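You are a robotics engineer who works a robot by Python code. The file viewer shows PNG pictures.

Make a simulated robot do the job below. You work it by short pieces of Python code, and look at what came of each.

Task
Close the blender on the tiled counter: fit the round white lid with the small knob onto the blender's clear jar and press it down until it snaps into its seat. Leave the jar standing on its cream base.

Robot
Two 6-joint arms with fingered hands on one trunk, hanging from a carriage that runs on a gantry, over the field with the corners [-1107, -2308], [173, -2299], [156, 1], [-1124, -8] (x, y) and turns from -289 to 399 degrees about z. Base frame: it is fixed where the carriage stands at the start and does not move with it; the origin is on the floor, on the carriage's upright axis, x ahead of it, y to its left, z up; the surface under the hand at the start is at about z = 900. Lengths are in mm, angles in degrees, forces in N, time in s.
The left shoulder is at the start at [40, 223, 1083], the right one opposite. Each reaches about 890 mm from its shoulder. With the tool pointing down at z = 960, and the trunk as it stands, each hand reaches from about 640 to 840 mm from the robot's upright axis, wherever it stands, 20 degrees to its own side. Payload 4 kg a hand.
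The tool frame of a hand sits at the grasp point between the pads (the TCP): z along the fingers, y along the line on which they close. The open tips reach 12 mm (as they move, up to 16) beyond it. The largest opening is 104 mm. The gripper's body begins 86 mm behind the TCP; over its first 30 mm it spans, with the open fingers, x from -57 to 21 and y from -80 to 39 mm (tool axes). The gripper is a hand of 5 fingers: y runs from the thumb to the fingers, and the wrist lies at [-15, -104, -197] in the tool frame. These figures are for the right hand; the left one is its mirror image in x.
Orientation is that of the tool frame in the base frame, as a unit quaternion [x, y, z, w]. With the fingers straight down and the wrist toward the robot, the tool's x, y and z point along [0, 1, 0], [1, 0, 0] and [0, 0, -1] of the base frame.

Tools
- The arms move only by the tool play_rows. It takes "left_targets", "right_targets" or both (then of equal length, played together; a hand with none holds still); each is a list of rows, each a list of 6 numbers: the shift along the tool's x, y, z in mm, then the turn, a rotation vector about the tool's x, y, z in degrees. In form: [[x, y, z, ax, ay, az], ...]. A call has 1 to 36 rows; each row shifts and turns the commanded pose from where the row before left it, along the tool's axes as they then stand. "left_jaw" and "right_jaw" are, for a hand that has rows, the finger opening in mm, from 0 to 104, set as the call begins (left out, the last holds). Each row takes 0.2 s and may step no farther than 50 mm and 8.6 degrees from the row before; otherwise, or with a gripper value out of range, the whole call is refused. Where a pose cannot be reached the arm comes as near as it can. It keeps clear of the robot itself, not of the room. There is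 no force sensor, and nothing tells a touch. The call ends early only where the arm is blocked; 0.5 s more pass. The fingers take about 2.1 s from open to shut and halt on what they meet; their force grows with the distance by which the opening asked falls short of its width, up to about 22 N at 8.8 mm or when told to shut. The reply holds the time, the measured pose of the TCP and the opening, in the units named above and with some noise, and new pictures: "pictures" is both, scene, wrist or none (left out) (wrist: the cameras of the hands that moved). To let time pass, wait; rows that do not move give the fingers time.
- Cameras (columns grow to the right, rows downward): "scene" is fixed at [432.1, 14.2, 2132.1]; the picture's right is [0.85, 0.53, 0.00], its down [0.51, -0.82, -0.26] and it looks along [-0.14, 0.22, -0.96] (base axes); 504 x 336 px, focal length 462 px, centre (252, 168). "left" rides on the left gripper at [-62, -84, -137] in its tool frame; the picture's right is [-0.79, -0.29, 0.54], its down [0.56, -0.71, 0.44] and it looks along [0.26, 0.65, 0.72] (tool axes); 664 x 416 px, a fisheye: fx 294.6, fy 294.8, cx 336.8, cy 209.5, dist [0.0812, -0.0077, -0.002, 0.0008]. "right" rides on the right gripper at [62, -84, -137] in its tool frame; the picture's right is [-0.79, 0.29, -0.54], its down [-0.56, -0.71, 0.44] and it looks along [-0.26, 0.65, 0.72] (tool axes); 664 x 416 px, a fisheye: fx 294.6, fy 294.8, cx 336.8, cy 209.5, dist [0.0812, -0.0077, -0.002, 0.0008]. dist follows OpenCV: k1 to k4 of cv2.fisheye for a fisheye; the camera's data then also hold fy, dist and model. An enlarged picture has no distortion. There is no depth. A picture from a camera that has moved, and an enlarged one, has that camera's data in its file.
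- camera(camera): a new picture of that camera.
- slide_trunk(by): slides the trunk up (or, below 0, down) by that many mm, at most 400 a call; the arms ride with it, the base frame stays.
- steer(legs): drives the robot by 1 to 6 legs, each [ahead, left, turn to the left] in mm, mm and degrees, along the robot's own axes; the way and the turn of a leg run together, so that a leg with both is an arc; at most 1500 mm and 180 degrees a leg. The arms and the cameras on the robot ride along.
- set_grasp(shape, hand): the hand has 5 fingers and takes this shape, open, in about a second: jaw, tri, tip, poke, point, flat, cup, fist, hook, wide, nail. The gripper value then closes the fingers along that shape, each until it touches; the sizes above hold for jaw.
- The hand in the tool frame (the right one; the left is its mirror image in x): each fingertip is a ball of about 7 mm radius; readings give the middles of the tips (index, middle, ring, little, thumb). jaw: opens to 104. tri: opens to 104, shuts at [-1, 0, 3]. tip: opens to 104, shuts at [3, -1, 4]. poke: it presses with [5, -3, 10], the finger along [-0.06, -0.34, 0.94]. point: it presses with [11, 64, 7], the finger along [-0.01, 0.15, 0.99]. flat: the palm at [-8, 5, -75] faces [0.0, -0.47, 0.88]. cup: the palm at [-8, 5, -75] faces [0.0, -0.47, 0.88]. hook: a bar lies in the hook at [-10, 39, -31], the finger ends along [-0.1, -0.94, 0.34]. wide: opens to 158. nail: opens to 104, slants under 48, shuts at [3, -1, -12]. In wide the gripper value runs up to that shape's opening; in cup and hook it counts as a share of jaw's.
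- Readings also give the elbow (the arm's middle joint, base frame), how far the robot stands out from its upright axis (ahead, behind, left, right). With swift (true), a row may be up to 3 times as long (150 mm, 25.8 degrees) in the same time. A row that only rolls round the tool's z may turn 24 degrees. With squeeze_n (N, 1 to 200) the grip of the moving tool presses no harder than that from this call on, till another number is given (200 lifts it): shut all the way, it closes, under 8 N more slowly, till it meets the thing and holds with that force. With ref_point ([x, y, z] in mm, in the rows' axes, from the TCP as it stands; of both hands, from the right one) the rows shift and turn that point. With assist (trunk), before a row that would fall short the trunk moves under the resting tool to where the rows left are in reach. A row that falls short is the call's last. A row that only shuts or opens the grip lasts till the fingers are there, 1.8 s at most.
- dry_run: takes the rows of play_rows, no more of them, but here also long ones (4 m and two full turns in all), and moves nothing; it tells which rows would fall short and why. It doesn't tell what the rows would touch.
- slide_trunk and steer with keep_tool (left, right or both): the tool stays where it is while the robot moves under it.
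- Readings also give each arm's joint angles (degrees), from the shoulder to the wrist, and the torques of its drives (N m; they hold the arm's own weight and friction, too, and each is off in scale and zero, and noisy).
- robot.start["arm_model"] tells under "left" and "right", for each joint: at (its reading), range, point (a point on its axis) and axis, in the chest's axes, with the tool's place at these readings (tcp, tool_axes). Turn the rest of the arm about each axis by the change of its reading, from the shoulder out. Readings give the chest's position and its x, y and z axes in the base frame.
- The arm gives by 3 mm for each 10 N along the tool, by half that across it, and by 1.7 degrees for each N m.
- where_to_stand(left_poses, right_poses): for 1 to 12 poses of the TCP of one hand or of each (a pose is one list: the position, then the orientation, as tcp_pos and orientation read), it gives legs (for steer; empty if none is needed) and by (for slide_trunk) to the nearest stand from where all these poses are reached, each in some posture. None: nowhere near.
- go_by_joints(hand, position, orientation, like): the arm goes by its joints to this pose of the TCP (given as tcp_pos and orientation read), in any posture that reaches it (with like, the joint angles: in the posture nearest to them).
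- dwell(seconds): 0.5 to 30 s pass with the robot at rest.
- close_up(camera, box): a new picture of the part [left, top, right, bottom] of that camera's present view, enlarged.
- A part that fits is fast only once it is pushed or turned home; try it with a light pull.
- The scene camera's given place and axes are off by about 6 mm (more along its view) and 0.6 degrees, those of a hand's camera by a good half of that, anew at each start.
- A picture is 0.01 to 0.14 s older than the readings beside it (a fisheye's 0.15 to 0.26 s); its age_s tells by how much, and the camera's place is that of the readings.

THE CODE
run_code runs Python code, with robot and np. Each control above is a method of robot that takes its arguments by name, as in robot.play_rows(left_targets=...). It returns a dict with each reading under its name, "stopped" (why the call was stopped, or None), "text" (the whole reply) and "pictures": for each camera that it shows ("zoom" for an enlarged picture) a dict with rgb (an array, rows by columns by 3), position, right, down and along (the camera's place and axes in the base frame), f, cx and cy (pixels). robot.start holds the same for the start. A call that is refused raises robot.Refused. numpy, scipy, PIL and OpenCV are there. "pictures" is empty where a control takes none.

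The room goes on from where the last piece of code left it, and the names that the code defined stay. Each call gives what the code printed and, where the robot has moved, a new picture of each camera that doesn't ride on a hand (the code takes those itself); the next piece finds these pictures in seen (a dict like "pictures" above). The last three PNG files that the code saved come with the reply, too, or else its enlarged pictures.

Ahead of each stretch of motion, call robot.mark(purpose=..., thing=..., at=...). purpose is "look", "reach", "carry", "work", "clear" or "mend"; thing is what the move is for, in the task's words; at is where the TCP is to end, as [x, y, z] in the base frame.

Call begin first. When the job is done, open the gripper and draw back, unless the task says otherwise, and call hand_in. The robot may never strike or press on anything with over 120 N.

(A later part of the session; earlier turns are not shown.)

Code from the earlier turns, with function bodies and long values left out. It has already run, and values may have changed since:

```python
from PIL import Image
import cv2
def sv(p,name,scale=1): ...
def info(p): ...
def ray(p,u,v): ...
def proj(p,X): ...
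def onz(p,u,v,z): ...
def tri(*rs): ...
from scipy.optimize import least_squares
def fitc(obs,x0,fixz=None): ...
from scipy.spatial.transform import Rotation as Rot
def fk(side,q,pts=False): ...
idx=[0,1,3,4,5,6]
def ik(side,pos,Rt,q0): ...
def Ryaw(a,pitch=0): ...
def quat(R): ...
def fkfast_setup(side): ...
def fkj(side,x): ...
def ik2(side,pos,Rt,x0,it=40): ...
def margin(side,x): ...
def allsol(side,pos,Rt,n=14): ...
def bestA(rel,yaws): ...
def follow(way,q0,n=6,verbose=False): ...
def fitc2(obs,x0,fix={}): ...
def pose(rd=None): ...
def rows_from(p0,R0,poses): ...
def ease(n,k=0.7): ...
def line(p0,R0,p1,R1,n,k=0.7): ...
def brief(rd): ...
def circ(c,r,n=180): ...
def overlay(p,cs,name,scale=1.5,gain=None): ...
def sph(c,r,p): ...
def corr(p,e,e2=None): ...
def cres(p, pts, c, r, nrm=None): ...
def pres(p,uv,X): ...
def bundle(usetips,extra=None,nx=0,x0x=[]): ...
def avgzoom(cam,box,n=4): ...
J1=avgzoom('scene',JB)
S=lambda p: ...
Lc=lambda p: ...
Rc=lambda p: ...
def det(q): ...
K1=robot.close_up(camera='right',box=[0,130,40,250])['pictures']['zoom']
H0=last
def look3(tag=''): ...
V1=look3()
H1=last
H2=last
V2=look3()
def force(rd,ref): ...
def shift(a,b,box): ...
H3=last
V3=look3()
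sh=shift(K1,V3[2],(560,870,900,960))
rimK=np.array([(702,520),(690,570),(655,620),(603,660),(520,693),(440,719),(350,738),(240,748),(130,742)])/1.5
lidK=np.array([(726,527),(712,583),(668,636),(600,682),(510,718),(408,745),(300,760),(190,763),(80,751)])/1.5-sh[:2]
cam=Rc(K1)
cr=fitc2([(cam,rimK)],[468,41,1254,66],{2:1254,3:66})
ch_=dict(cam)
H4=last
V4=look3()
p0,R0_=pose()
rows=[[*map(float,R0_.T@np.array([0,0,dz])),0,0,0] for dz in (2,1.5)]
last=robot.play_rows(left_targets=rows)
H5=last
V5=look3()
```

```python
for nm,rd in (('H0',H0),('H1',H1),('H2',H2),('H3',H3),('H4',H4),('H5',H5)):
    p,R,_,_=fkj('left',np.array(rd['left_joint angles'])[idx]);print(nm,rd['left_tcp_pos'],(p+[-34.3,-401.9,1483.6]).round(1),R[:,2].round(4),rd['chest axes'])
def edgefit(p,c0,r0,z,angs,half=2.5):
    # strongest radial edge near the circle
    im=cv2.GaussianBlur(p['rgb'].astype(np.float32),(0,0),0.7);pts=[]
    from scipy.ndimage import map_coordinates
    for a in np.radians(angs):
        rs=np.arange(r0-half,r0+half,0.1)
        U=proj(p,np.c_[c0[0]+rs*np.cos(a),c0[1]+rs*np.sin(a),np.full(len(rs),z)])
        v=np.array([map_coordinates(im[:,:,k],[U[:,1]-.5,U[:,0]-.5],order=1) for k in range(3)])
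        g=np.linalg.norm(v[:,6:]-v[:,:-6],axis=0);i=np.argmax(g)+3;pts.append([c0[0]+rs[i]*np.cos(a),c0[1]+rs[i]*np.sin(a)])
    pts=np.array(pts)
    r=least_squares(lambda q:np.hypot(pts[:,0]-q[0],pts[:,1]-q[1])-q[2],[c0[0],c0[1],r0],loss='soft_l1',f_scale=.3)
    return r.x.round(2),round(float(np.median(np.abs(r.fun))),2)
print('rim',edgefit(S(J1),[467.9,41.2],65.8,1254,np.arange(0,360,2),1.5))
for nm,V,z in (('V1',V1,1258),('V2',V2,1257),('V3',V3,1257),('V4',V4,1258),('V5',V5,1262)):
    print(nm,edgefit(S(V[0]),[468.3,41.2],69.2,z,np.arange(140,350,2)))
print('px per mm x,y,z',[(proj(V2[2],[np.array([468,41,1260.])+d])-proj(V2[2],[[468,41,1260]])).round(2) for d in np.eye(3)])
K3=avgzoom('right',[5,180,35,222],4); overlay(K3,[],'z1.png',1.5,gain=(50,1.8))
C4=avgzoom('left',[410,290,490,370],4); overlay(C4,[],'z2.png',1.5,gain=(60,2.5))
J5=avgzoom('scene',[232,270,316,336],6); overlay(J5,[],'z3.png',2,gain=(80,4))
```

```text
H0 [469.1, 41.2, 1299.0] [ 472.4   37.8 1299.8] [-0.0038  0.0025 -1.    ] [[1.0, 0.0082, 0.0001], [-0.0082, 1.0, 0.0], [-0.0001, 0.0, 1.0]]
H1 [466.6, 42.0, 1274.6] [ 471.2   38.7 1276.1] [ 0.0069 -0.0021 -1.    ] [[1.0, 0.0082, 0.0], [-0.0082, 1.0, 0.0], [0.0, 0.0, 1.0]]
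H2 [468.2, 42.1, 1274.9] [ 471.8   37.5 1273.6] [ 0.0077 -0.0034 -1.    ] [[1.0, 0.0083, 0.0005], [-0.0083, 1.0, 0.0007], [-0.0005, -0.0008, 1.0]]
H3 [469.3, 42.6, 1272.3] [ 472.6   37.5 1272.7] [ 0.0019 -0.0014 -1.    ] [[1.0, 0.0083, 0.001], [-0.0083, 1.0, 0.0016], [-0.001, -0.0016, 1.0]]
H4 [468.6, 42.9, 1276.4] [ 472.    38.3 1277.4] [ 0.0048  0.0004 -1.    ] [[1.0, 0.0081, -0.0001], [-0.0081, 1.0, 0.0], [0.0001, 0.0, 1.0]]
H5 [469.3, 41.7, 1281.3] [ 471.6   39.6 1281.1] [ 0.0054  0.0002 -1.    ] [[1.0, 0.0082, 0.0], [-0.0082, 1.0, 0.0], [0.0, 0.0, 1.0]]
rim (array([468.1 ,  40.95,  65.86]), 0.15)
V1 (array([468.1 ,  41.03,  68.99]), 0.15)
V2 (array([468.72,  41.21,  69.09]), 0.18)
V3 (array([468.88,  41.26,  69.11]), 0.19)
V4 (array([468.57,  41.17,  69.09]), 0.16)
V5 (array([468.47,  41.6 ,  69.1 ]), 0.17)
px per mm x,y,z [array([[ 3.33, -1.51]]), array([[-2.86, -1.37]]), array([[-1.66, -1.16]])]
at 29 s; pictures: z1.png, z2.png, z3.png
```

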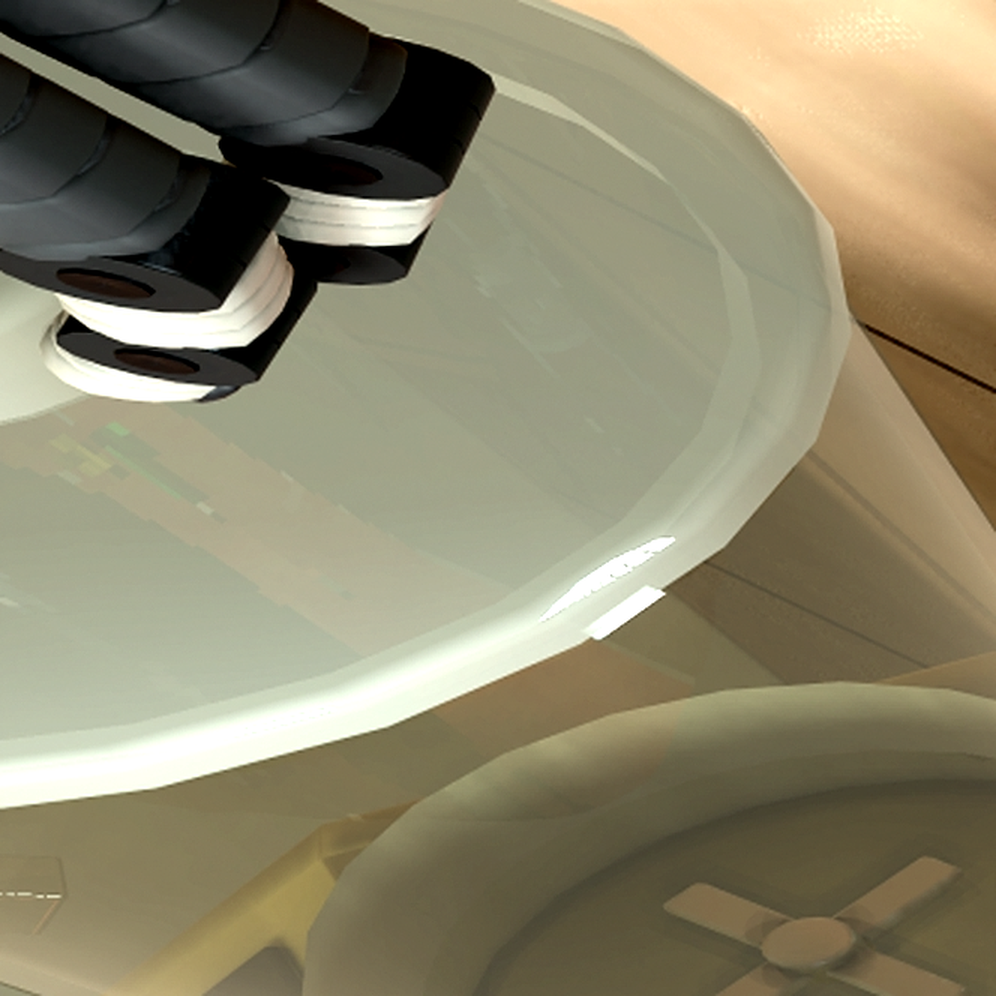

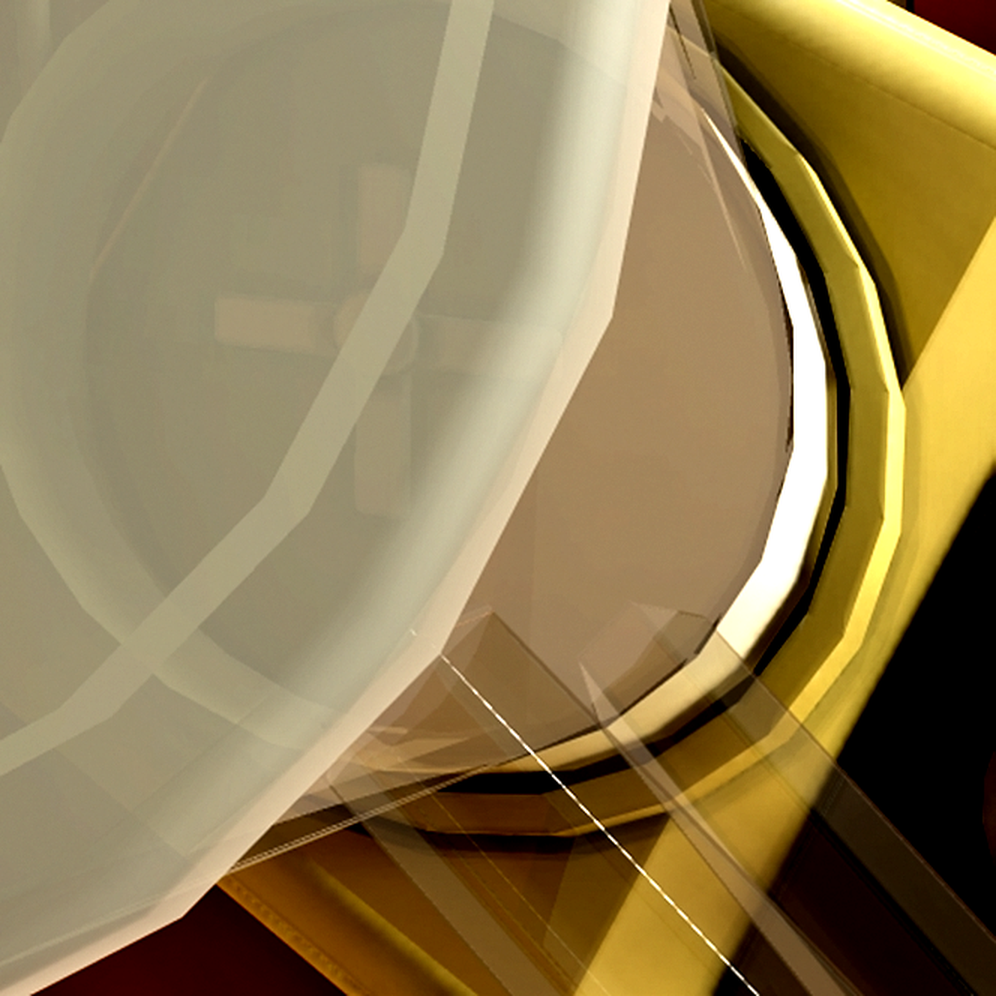

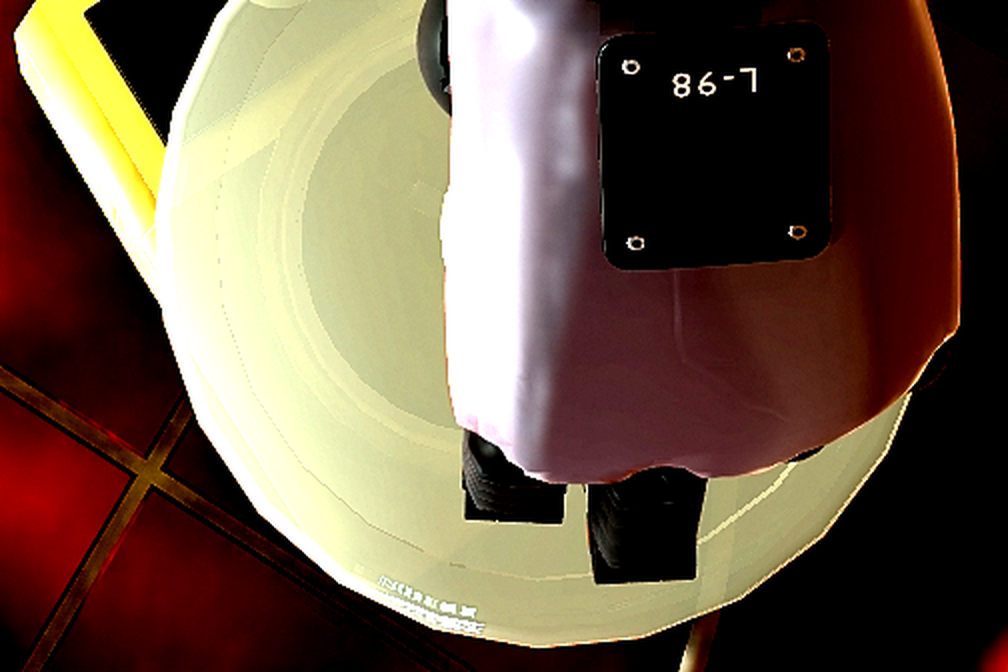

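```python
V6=look3()
def rel(a,b):
    print('base',shift(a[2],b[2],(300,880,500,985)),'wall',shift(a[2],b[2],(600,170,740,280)),'lid edge',shift(a[2],b[2],(640,440,735,600)),'knob',shift(a[2],b[2],(200,545,340,590)),'hand',shift(a[2],b[2],(120,300,330,420)))
rel(V5,V6);rel(V1,V6);rel(V3,V6);rel(V1,V4);rel(V1,V2);rel(V2,V3)
print(edgefit(S(V6[0]),[468.3,41.2],69.2,1262,np.arange(140,350,2)))
for V in (V1,V2,V3,V4,V5,V6): print(V[2]['position'],V[2]['along'],V[2]['age_s'],V[1]['position'])
```

```text
base (0.0, 0.0, 1.0) wall (0.0, 0.0, 1.0) lid edge (0.0, -0.0, 1.0) knob (-0.0, -0.0, 1.0) hand (-0.0, -0.0, 1.0)
base (1.8, 0.1, 1.0) wall (0.1, 0.0, 0.99) lid edge (-0.3, -2.6, 0.95) knob (-0.9, -2.8, 0.99) hand (1.8, -3.4, 0.99)
base (-3.2, -4.1, 1.0) wall (-3.9, -5.0, 0.99) lid edge (-8.1, -9.5, 0.95) knob (-13.3, -10.6, 0.94) hand (-21.6, -14.1, 0.99)
base (1.3, -0.1, 1.0) wall (0.9, 0.1, 1.0) lid edge (3.8, 1.9, 0.97) knob (6.0, 2.0, 0.99) hand (12.2, 3.4, 0.99)
base (2.1, 2.2, 1.0) wall (2.2, 2.8, 0.99) lid edge (4.9, 4.3, 0.96) knob (7.1, 5.2, 0.99) hand (15.5, 8.2, 0.99)
base (3.0, 2.0, 1.0) wall (3.1, 2.9, 0.99) lid edge (2.8, 2.4, 0.98) knob (2.9, 2.2, 0.98) hand (7.9, 2.3, 0.99)
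(array([468.47,  41.61,  69.11]), 0.17)
[ 383.3 -470.6 1971.1] [ 0.6493 -0.2512 -0.7179] 0.204 [ 368.3   75.6 1412.3]
[ 383.6 -470.3 1971.2] [ 0.6497 -0.2506 -0.7178] 0.182 [ 368.3   75.3 1409.7]
[ 384.  -470.1 1970.5] [ 0.6497 -0.2504 -0.7178] 0.194 [ 370.2   76.4 1411.1]
[ 382.5 -470.7 1971.1] [ 0.6487 -0.2529 -0.7178] 0.19 [ 369.    75.4 1412.6]
[ 382.7 -470.7 1971.3] [ 0.6489 -0.2529 -0.7177] 0.203 [ 368.7   76.7 1417.1]
[ 382.7 -470.7 1971.3] [ 0.6489 -0.2529 -0.7177] 0.203 [ 368.7   76.7 1417.1]
at 29 s; pictures: z1.png, z2.png, z3.png
```

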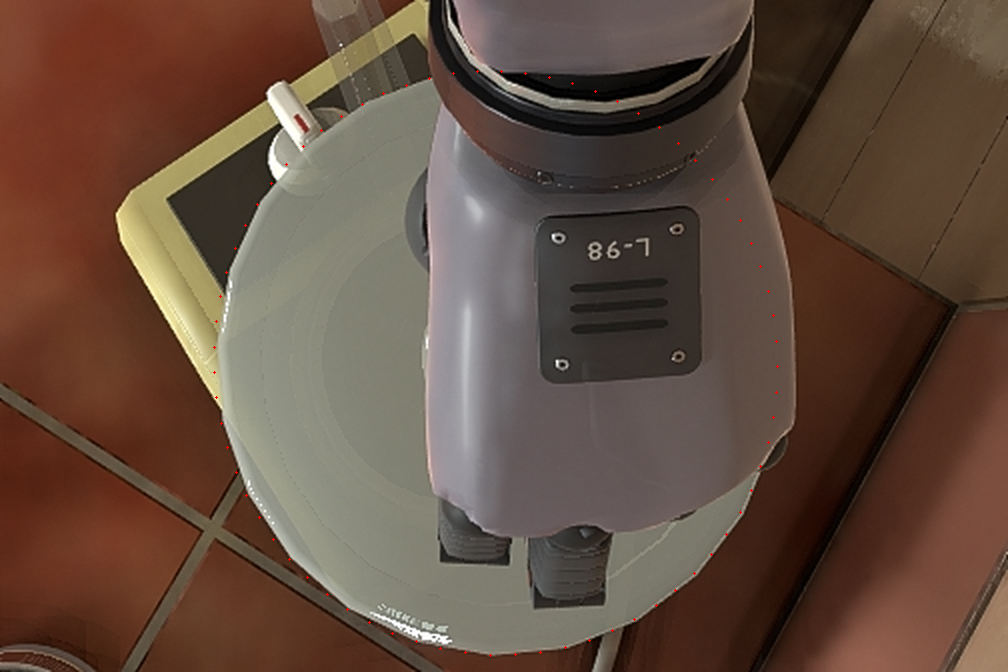

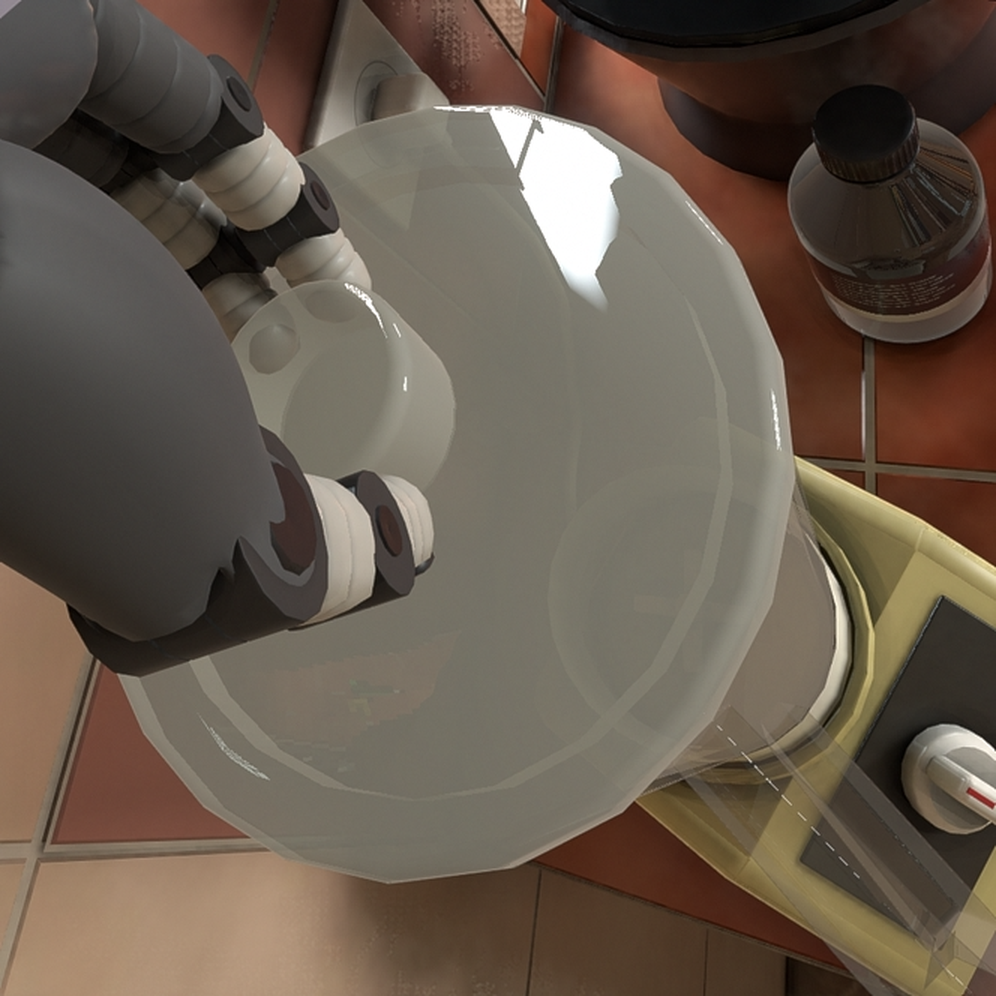

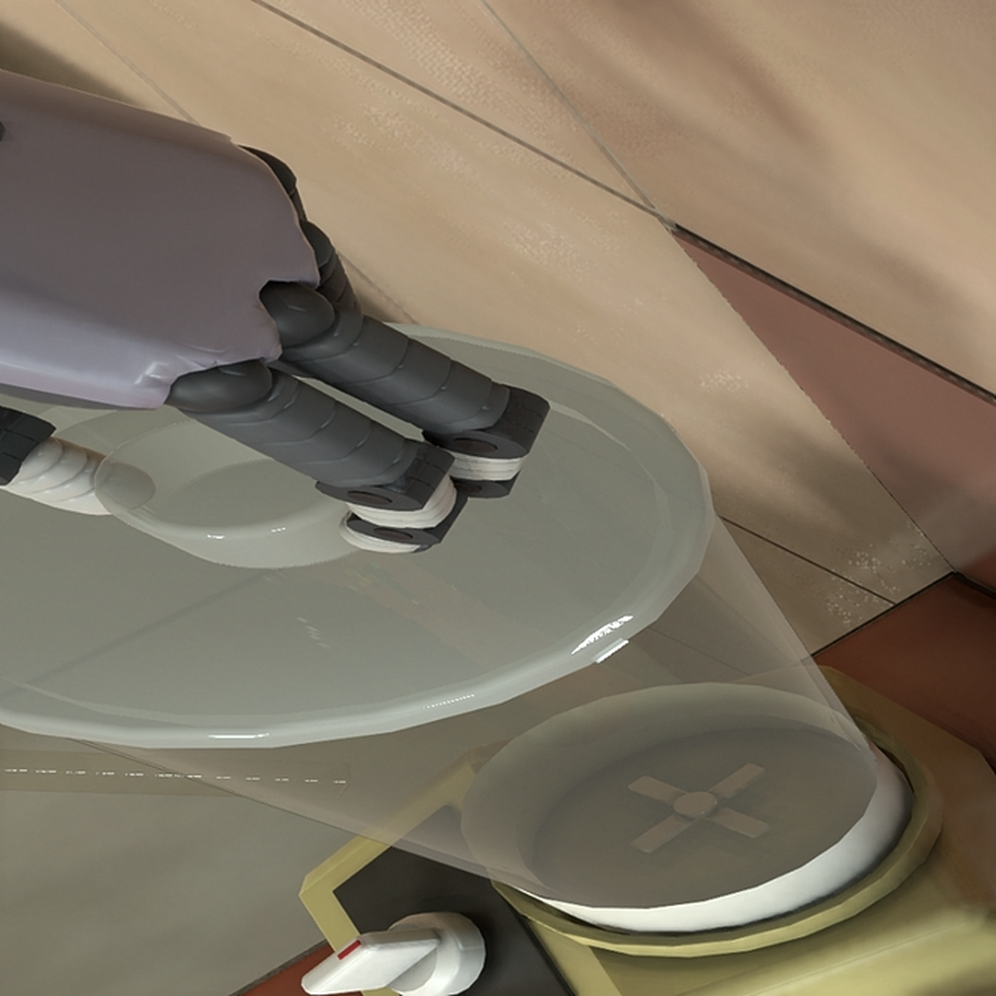

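```python
robot.mark(purpose='work',thing='round white lid (press home)',at=[468.0,41.7,1271])
p0,R0_=pose()
Rt=Rot.from_rotvec([0,0.005,0]).as_matrix()@R0_
print(Rt[:,2])
base=p0+[-0.4,-0.5,-6.3]
poses=[(p0+[-0.4,-0.5,-3.5],Rt),(base,Rt)]+[(base+np.array([-0.09,-0.05,-1])*d,Rt) for d in (5,11,17,22,26,28,28,28)]
last=robot.play_rows(left_targets=rows_from(p0,R0_,poses)); brief(last); H6=last
print(force(H6,H1))
V7=look3(); rel(V3,V7); print(edgefit(S(V7[0]),[468.3,41.2],69.2,1257,np.arange(140,350,2)))
```

```text
[ 0.00132503 -0.00011405 -0.99999912]
stopped stopped in row 9 (left hand): the arm was blocked; the commanded pose is now the measured one
clock 32.0
left_tcp_pos [467.9, 40.8, 1275.0]
left_orientation [0.953, 0.302, -0.004, -0.003]
left_finger_gap 29.1
left_fingertips [[-7.4, 20.8, 3.5], [10.3, 19.5, 2.5], [26.1, -4.2, -65.8], [43.2, -6.9, -70.6], [0.2, -25.8, 3.2]]
left_joint angles [-38.6, 120.5, 0.0, 84.4, -8.8, 45.8, 87.4]
left_joint torques [11.25, 10.74, 0.71, -2.54, 0.61, -0.17, -0.06]
chest position [-34.0, -401.6, 1483.3]
tool z [-0.0094  0.0033 -0.9999] yaw -54.8
(array([-4.2,  1.8, -2.7]), 'Fz only', -4.9, array([ 0.466,  0.168, -0.125,  0.114,  0.018,  0.009]), array([-1.98, -1.79,  0.71, -0.45,  0.25,  0.07]))
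base (-1.9, -3.8, 1.0) wall (-2.0, -4.0, 0.99) lid edge (0.2, -2.2, 0.98) knob (-0.1, -2.7, 0.96) hand (5.9, -2.1, 0.99)
(array([468.64,  40.09,  69.1 ]), 0.19)
at 32 s; pictures: scene, z1.png, z2.png, z3.png
```

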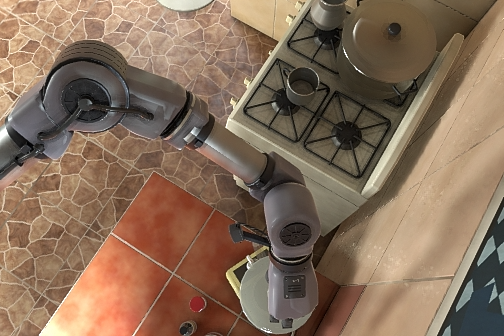

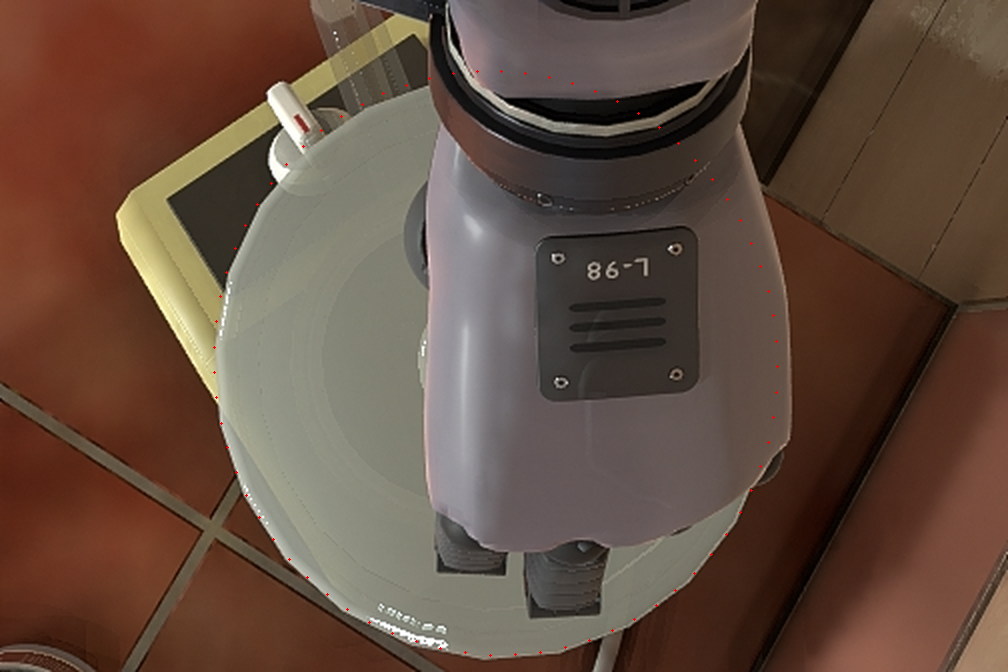

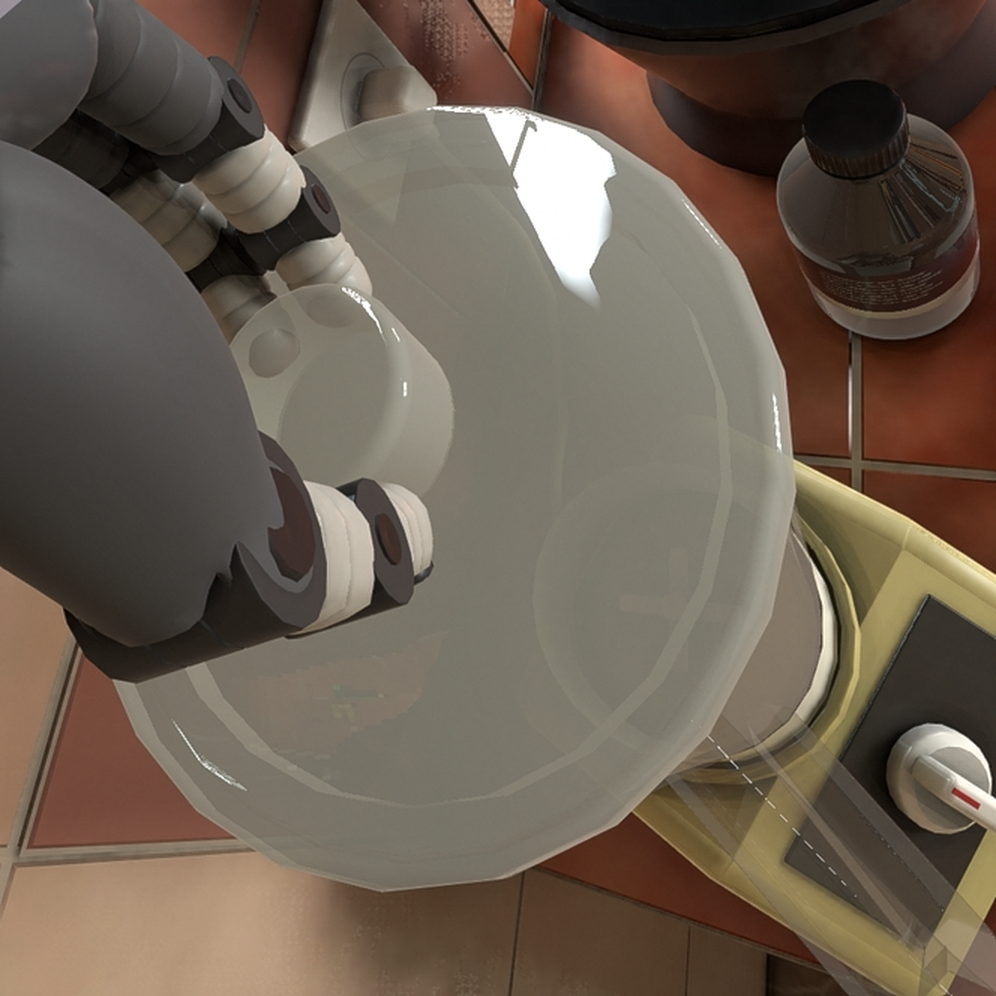

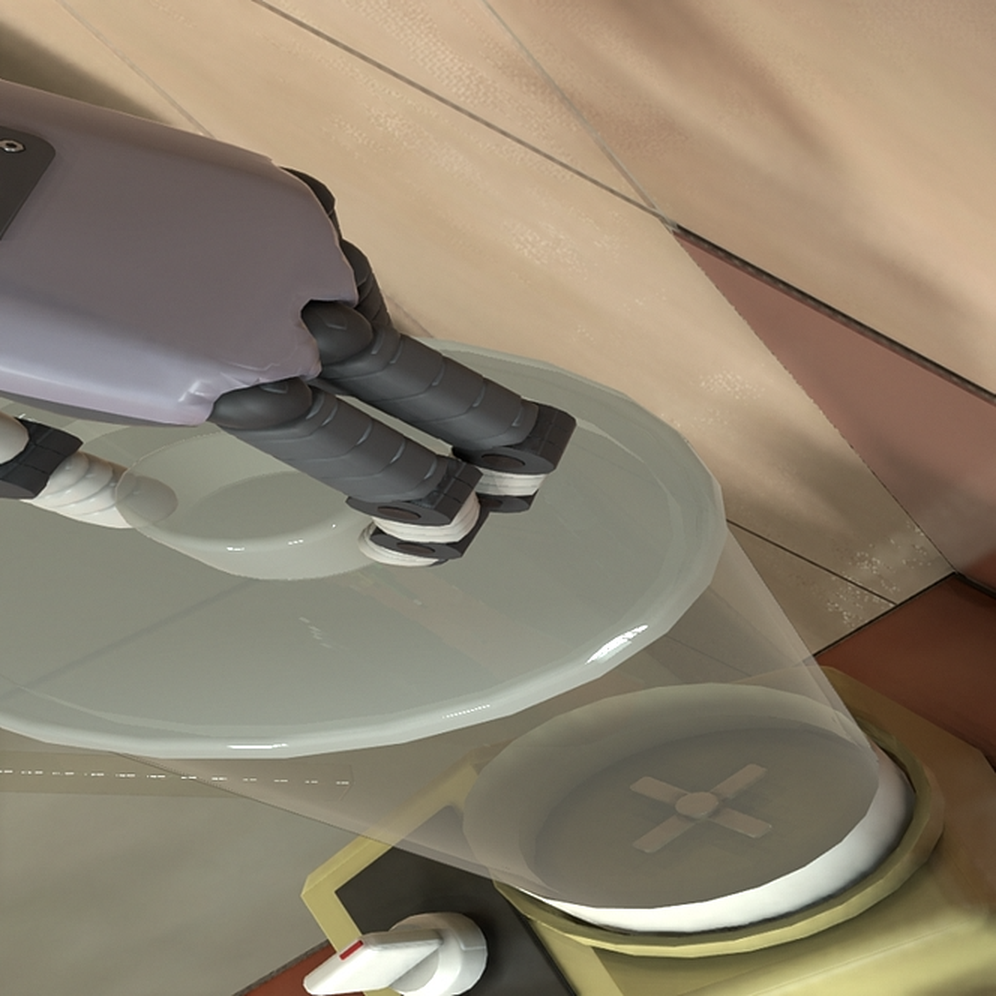

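```python
robot.mark(purpose='work',thing='round white lid (light pull to try its seat)',at=[468.0,41.3,1278])
p0,R0_=pose()
rows=[[*map(float,R0_.T@np.array([0,0,dz])),0,0,0] for dz in (2.5,2,0,0)]
last=robot.play_rows(left_targets=rows); brief(last); H7=last
print(force(H7,H1),force(H7,H5)[:3])
p,R,_,_=fkj('left',np.array(H7['left_joint angles'])[idx]);print((p+[-34.3,-401.9,1483.6]).round(1))
p,R,_,_=fkj('left',np.array(H6['left_joint angles'])[idx]);print((p+[-34.3,-401.9,1483.6]).round(1))
V8=look3(); rel(V7,V8); print('blade',shift(V7[2],V8[2],(620,760,800,870)),'handle',shift(V7[2],V8[2],(150,765,370,810)),edgefit(S(V8[0]),[468.3,41.2],69.2,1258,np.arange(140,350,2)))
```

```text
stopped None
clock 32.9
left_tcp_pos [467.9, 39.9, 1279.8]
left_orientation [0.954, 0.3, -0.003, -0.002]
left_finger_gap 28.5
left_fingertips [[-6.9, 20.4, 4.2], [9.4, 21.2, 2.8], [26.1, -4.2, -65.8], [43.2, -6.9, -70.6], [-0.3, -23.2, 3.2]]
left_joint angles [-37.8, 120.3, 0.0, 84.3, -9.5, 46.4, 88.2]
left_joint torques [12.78, 12.03, 0.56, -3.35, 1.28, -0.26, -0.07]
chest position [-36.0, -402.5, 1483.5]
tool z [-0.0069  0.002  -1.    ] yaw -55.1
(array([-1. ,  0.8, -0.4]), 'Fz only', -0.9, array([ 0.466,  0.17 , -0.126,  0.116,  0.016,  0.009]), array([-0.45, -0.5 , -0.1 ,  0.22,  0.16,  0.06])) (array([ 0.8, -1.1, -1.8]), 'Fz only', -1.4)
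[ 471.2   36.5 1279.7]
[ 471.8   36.1 1274.7]
base (-2.3, 0.9, 1.0) wall (-2.9, 0.0, 0.99) lid edge (-7.8, -2.8, 0.94) knob (-11.7, -1.8, 0.97) hand (-17.6, -5.1, 0.99)
blade (-2.1, 0.8, 0.97) handle (-12.8, 0.8, 0.75) (array([468.19,  39.91,  69.41]), 0.17)
at 33 s; pictures: scene, z1.png, z2.png, z3.png
```

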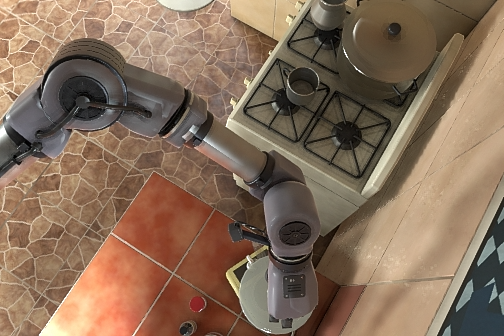

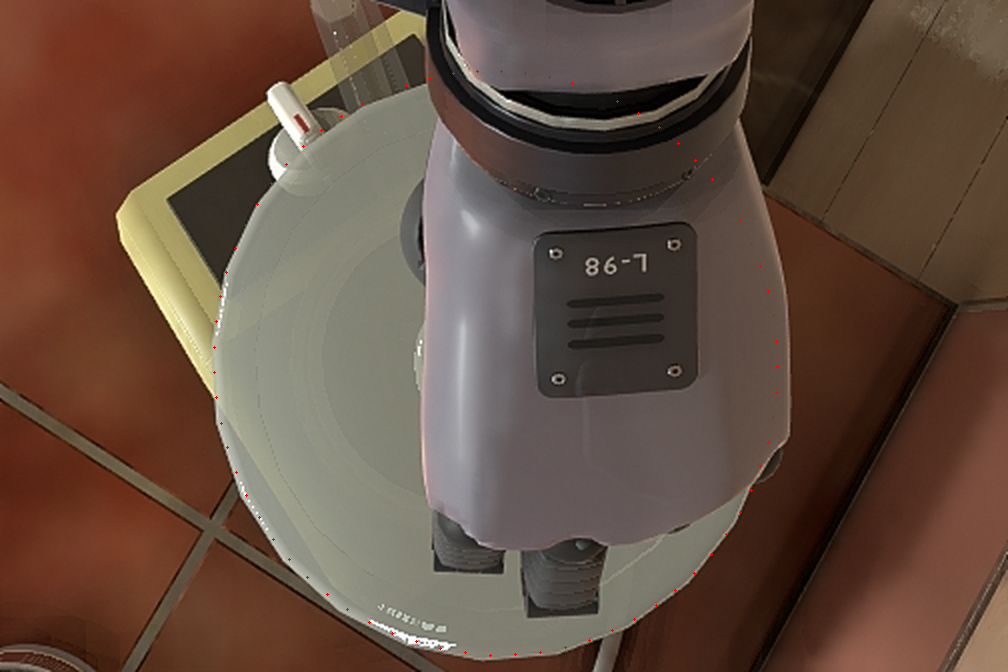

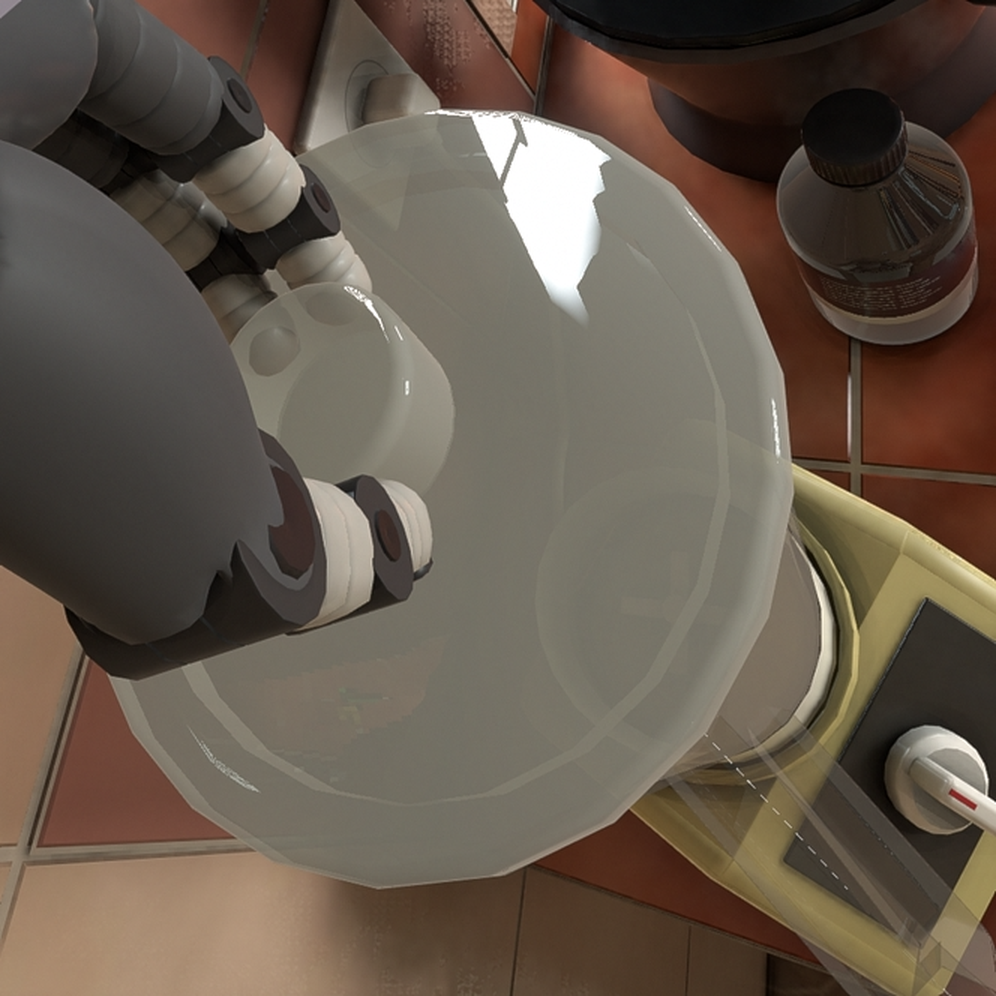

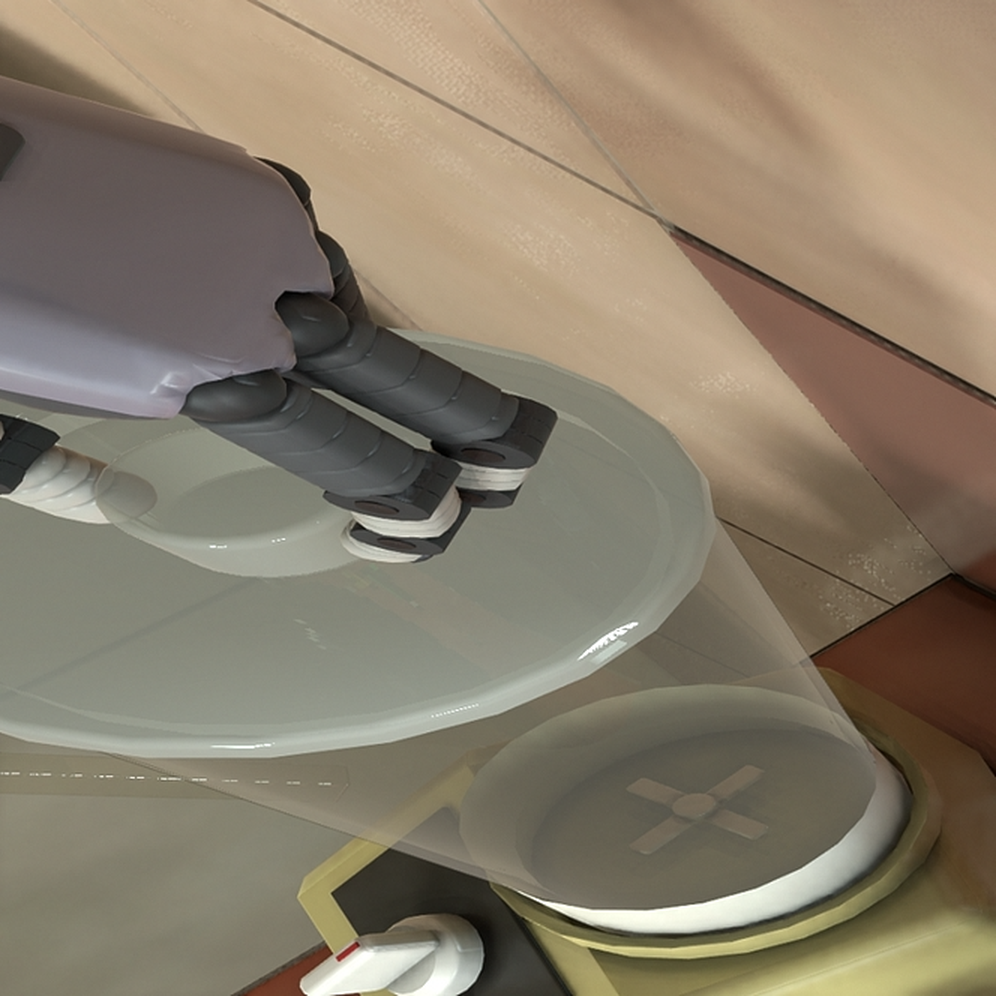

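```python
def shift2(a,b,box,m=8):
    x0,y0,x1,y1=box
    A=cv2.cvtColor(a['rgb'],cv2.COLOR_RGB2GRAY).astype(np.float32);B=cv2.cvtColor(b['rgb'],cv2.COLOR_RGB2GRAY).astype(np.float32)
    w=np.eye(2,3,dtype=np.float32);w[0,2]=x0;w[1,2]=y0
    try:
        s,w=cv2.findTransformECC(A[y0:y1,x0:x1],B,w,cv2.MOTION_TRANSLATION,(3,100,1e-6),None,3)
    except Exception as e: return None
    return round(float(w[0,2]-x0),2),round(float(w[1,2]-y0),2),round(s,2)
Vs=[('V1',V1),('V2',V2),('V3',V3),('V4',V4),('V5',V5),('V7',V7),('V8',V8)]
for nm,V in Vs: print(nm,'handle',shift2(V1[0],V[0],(152,2,178,14)),'dial',shift2(V1[0],V[0],(125,35,165,70)))
rows_=[]
for nm,V in Vs:
    a=cv2.resize(V[0]['rgb'][0:60,140:220],None,fx=4,fy=4,interpolation=cv2.INTER_CUBIC)
    b=cv2.resize(V[2]['rgb'][400:460,370:450],None,fx=4,fy=4,interpolation=cv2.INTER_CUBIC)
    c=cv2.resize(V[2]['rgb'][490:580,405:525],(320,240),interpolation=cv2.INTER_CUBIC)
    t=np.hstack([a,b,c]);cv2.putText(t,nm,(5,25),0,.8,(255,255,0),2);rows_.append(t)
Image.fromarray(np.vstack(rows_[:4])).save('z1.png');Image.fromarray(np.vstack(rows_[4:])).save('z2.png')
```

```text
V1 handle (-0.04, -0.0, 1.0) dial (-0.0, -0.02, 1.0)
V2 handle (-2.83, 0.92, 0.99) dial (0.21, 0.1, 1.0)
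V3 handle (-2.54, 1.36, 1.0) dial (0.35, 0.16, 1.0)
V4 handle (-3.16, 1.55, 1.0) dial (0.24, 0.13, 1.0)
V5 handle (-4.03, 1.97, 1.0) dial (0.23, 0.11, 1.0)
V7 handle (-4.9, 2.19, 0.99) dial (0.35, 0.33, 1.0)
V8 handle (-4.89, 2.05, 0.99) dial (0.37, 0.23, 1.0)
at 33 s; pictures: z1.png, z2.png
```

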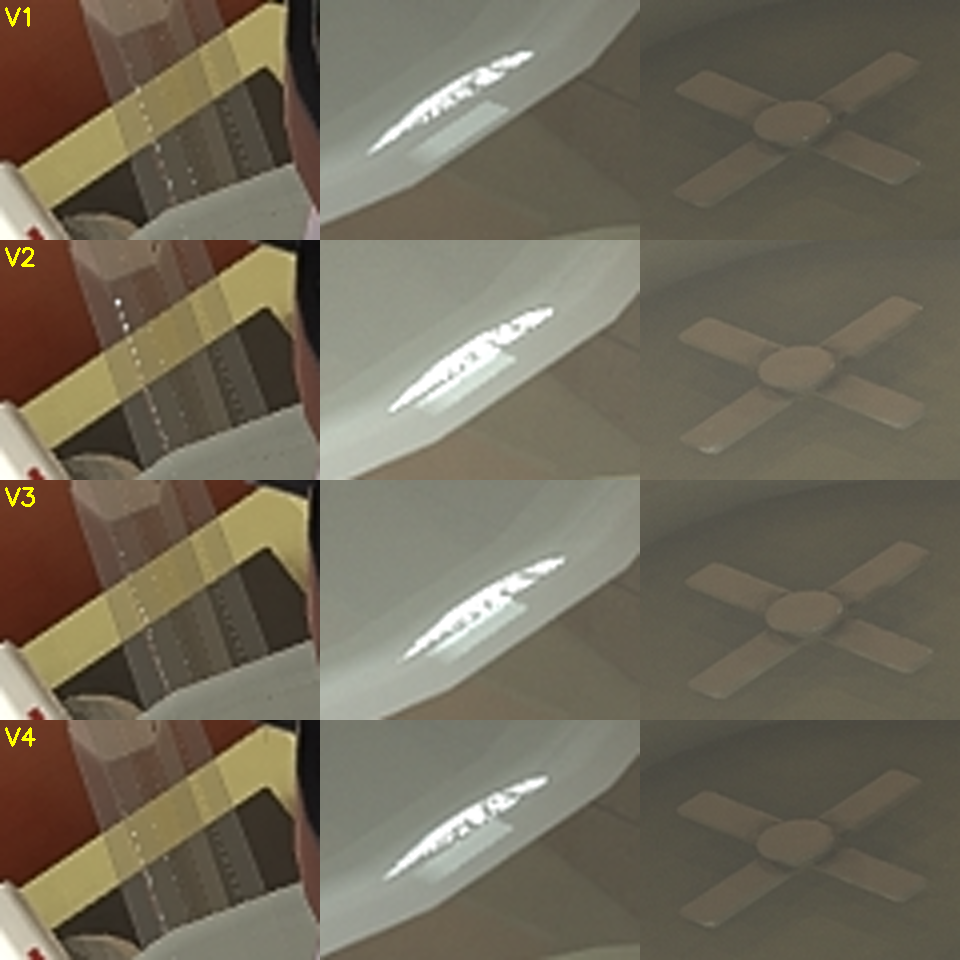

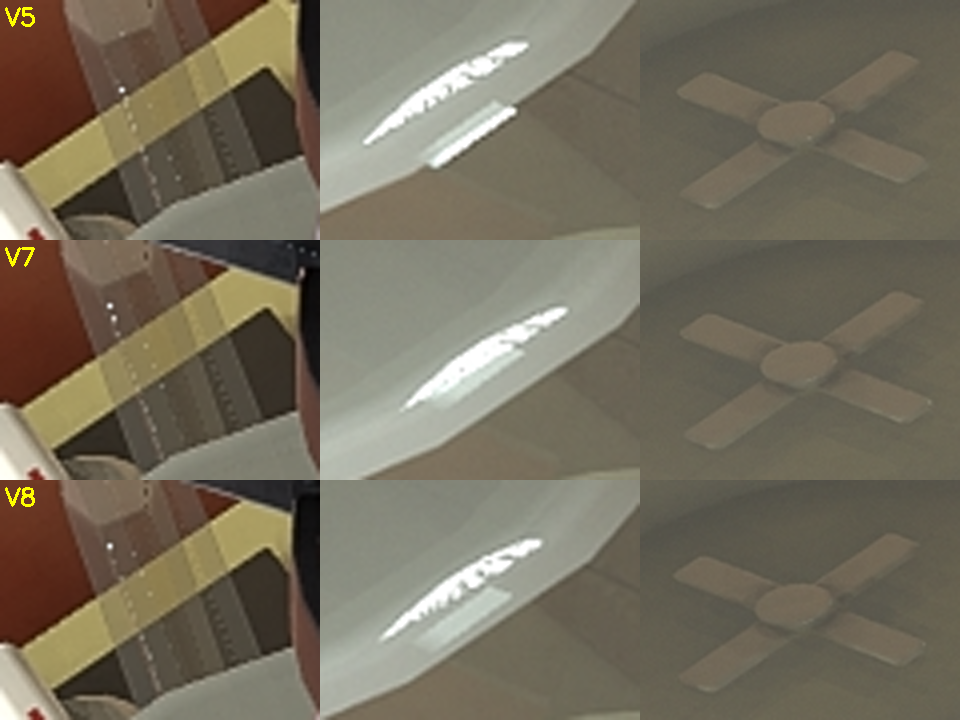

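```python
robot.mark(purpose='mend',thing='round white lid (seat it again)',at=[467.9,41.0,1274])
p0,R0_=pose()
Rt=Ryaw(-55.1)
c=np.array([467.9,p0[1]+1.1,0])
poses=[(c+[0,0,z],Rt) for z in (1276.5,1274.3)]
last=robot.play_rows(left_targets=rows_from(p0,R0_,poses)); brief(last); H8=last
robot.mark(purpose='work',thing='round white lid (press home)',at=[467.9,41.0,1270])
rows=[[0]*6,[0]*6]+[[*map(float,Rt.T@(np.array([-0.03,0,-1])*d)),0,0,0] for d in (4,6,6,5,3,0,0,0)]
last=robot.play_rows(left_targets=rows,left_jaw=44); brief(last); H9=last
print(force(H9,H1))
V9=look3(); rel(V7,V9); print(edgefit(S(V9[0]),[468.3,41.2],69.2,1257,np.arange(140,350,2)),'handle',shift2(V1[0],V9[0],(152,2,178,14)))
```

```text
stopped None
clock 33.6
left_tcp_pos [468.0, 41.0, 1274.5]
left_orientation [0.953, 0.302, -0.002, 0.002]
left_finger_gap 28.5
left_fingertips [[-6.9, 20.4, 4.2], [9.4, 21.2, 2.8], [26.1, -4.2, -65.8], [43.2, -6.9, -70.6], [-0.3, -23.2, 3.2]]
left_joint angles [-38.6, 120.1, 0.0, 84.2, -8.4, 46.0, 86.8]
left_joint torques [11.37, 11.16, 0.71, -3.6, 0.75, -0.44, -0.19]
chest position [-35.9, -402.4, 1483.5]
tool z [-0.0026 -0.005  -1.    ] yaw -54.8
stopped None
clock 36.9
left_tcp_pos [470.4, 43.2, 1272.7]
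left_orientation [0.953, 0.302, -0.007, -0.001]
left_finger_gap 46.3
left_fingertips [[-8.6, 29.8, 3.0], [9.6, 24.5, 1.6], [26.6, -4.5, -62.7], [42.8, -7.5, -68.0], [-0.6, -31.9, 2.0]]
left_joint angles [-39.9, 120.9, 0.0, 83.8, -7.2, 46.1, 86.4]
left_joint torques [-9.37, 3.52, 0.78, 0.92, -4.74, -3.55, -1.02]
chest position [-32.8, -401.2, 1484.2]
tool z [-0.014  -0.0023 -0.9999] yaw -54.8
(array([  5.1,   4. , -51.6]), 'Fz only', -48.5, array([ 0.467,  0.166, -0.126,  0.114,  0.022,  0.01 ]), array([-22.6 ,  -9.01,   4.17,  -5.8 ,  -3.13,  -0.89]))
base (1.2, 8.0, 0.99) wall (1.1, 8.9, 0.99) lid edge (2.3, 5.2, 0.94) knob (3.3, 5.9, 0.98) hand (2.7, 4.1, 0.99)
(array([470.37,  41.54,  69.13]), 0.16) handle (-3.15, 3.24, 1.0)
at 37 s; pictures: scene, z1.png, z2.png, z3.png
```

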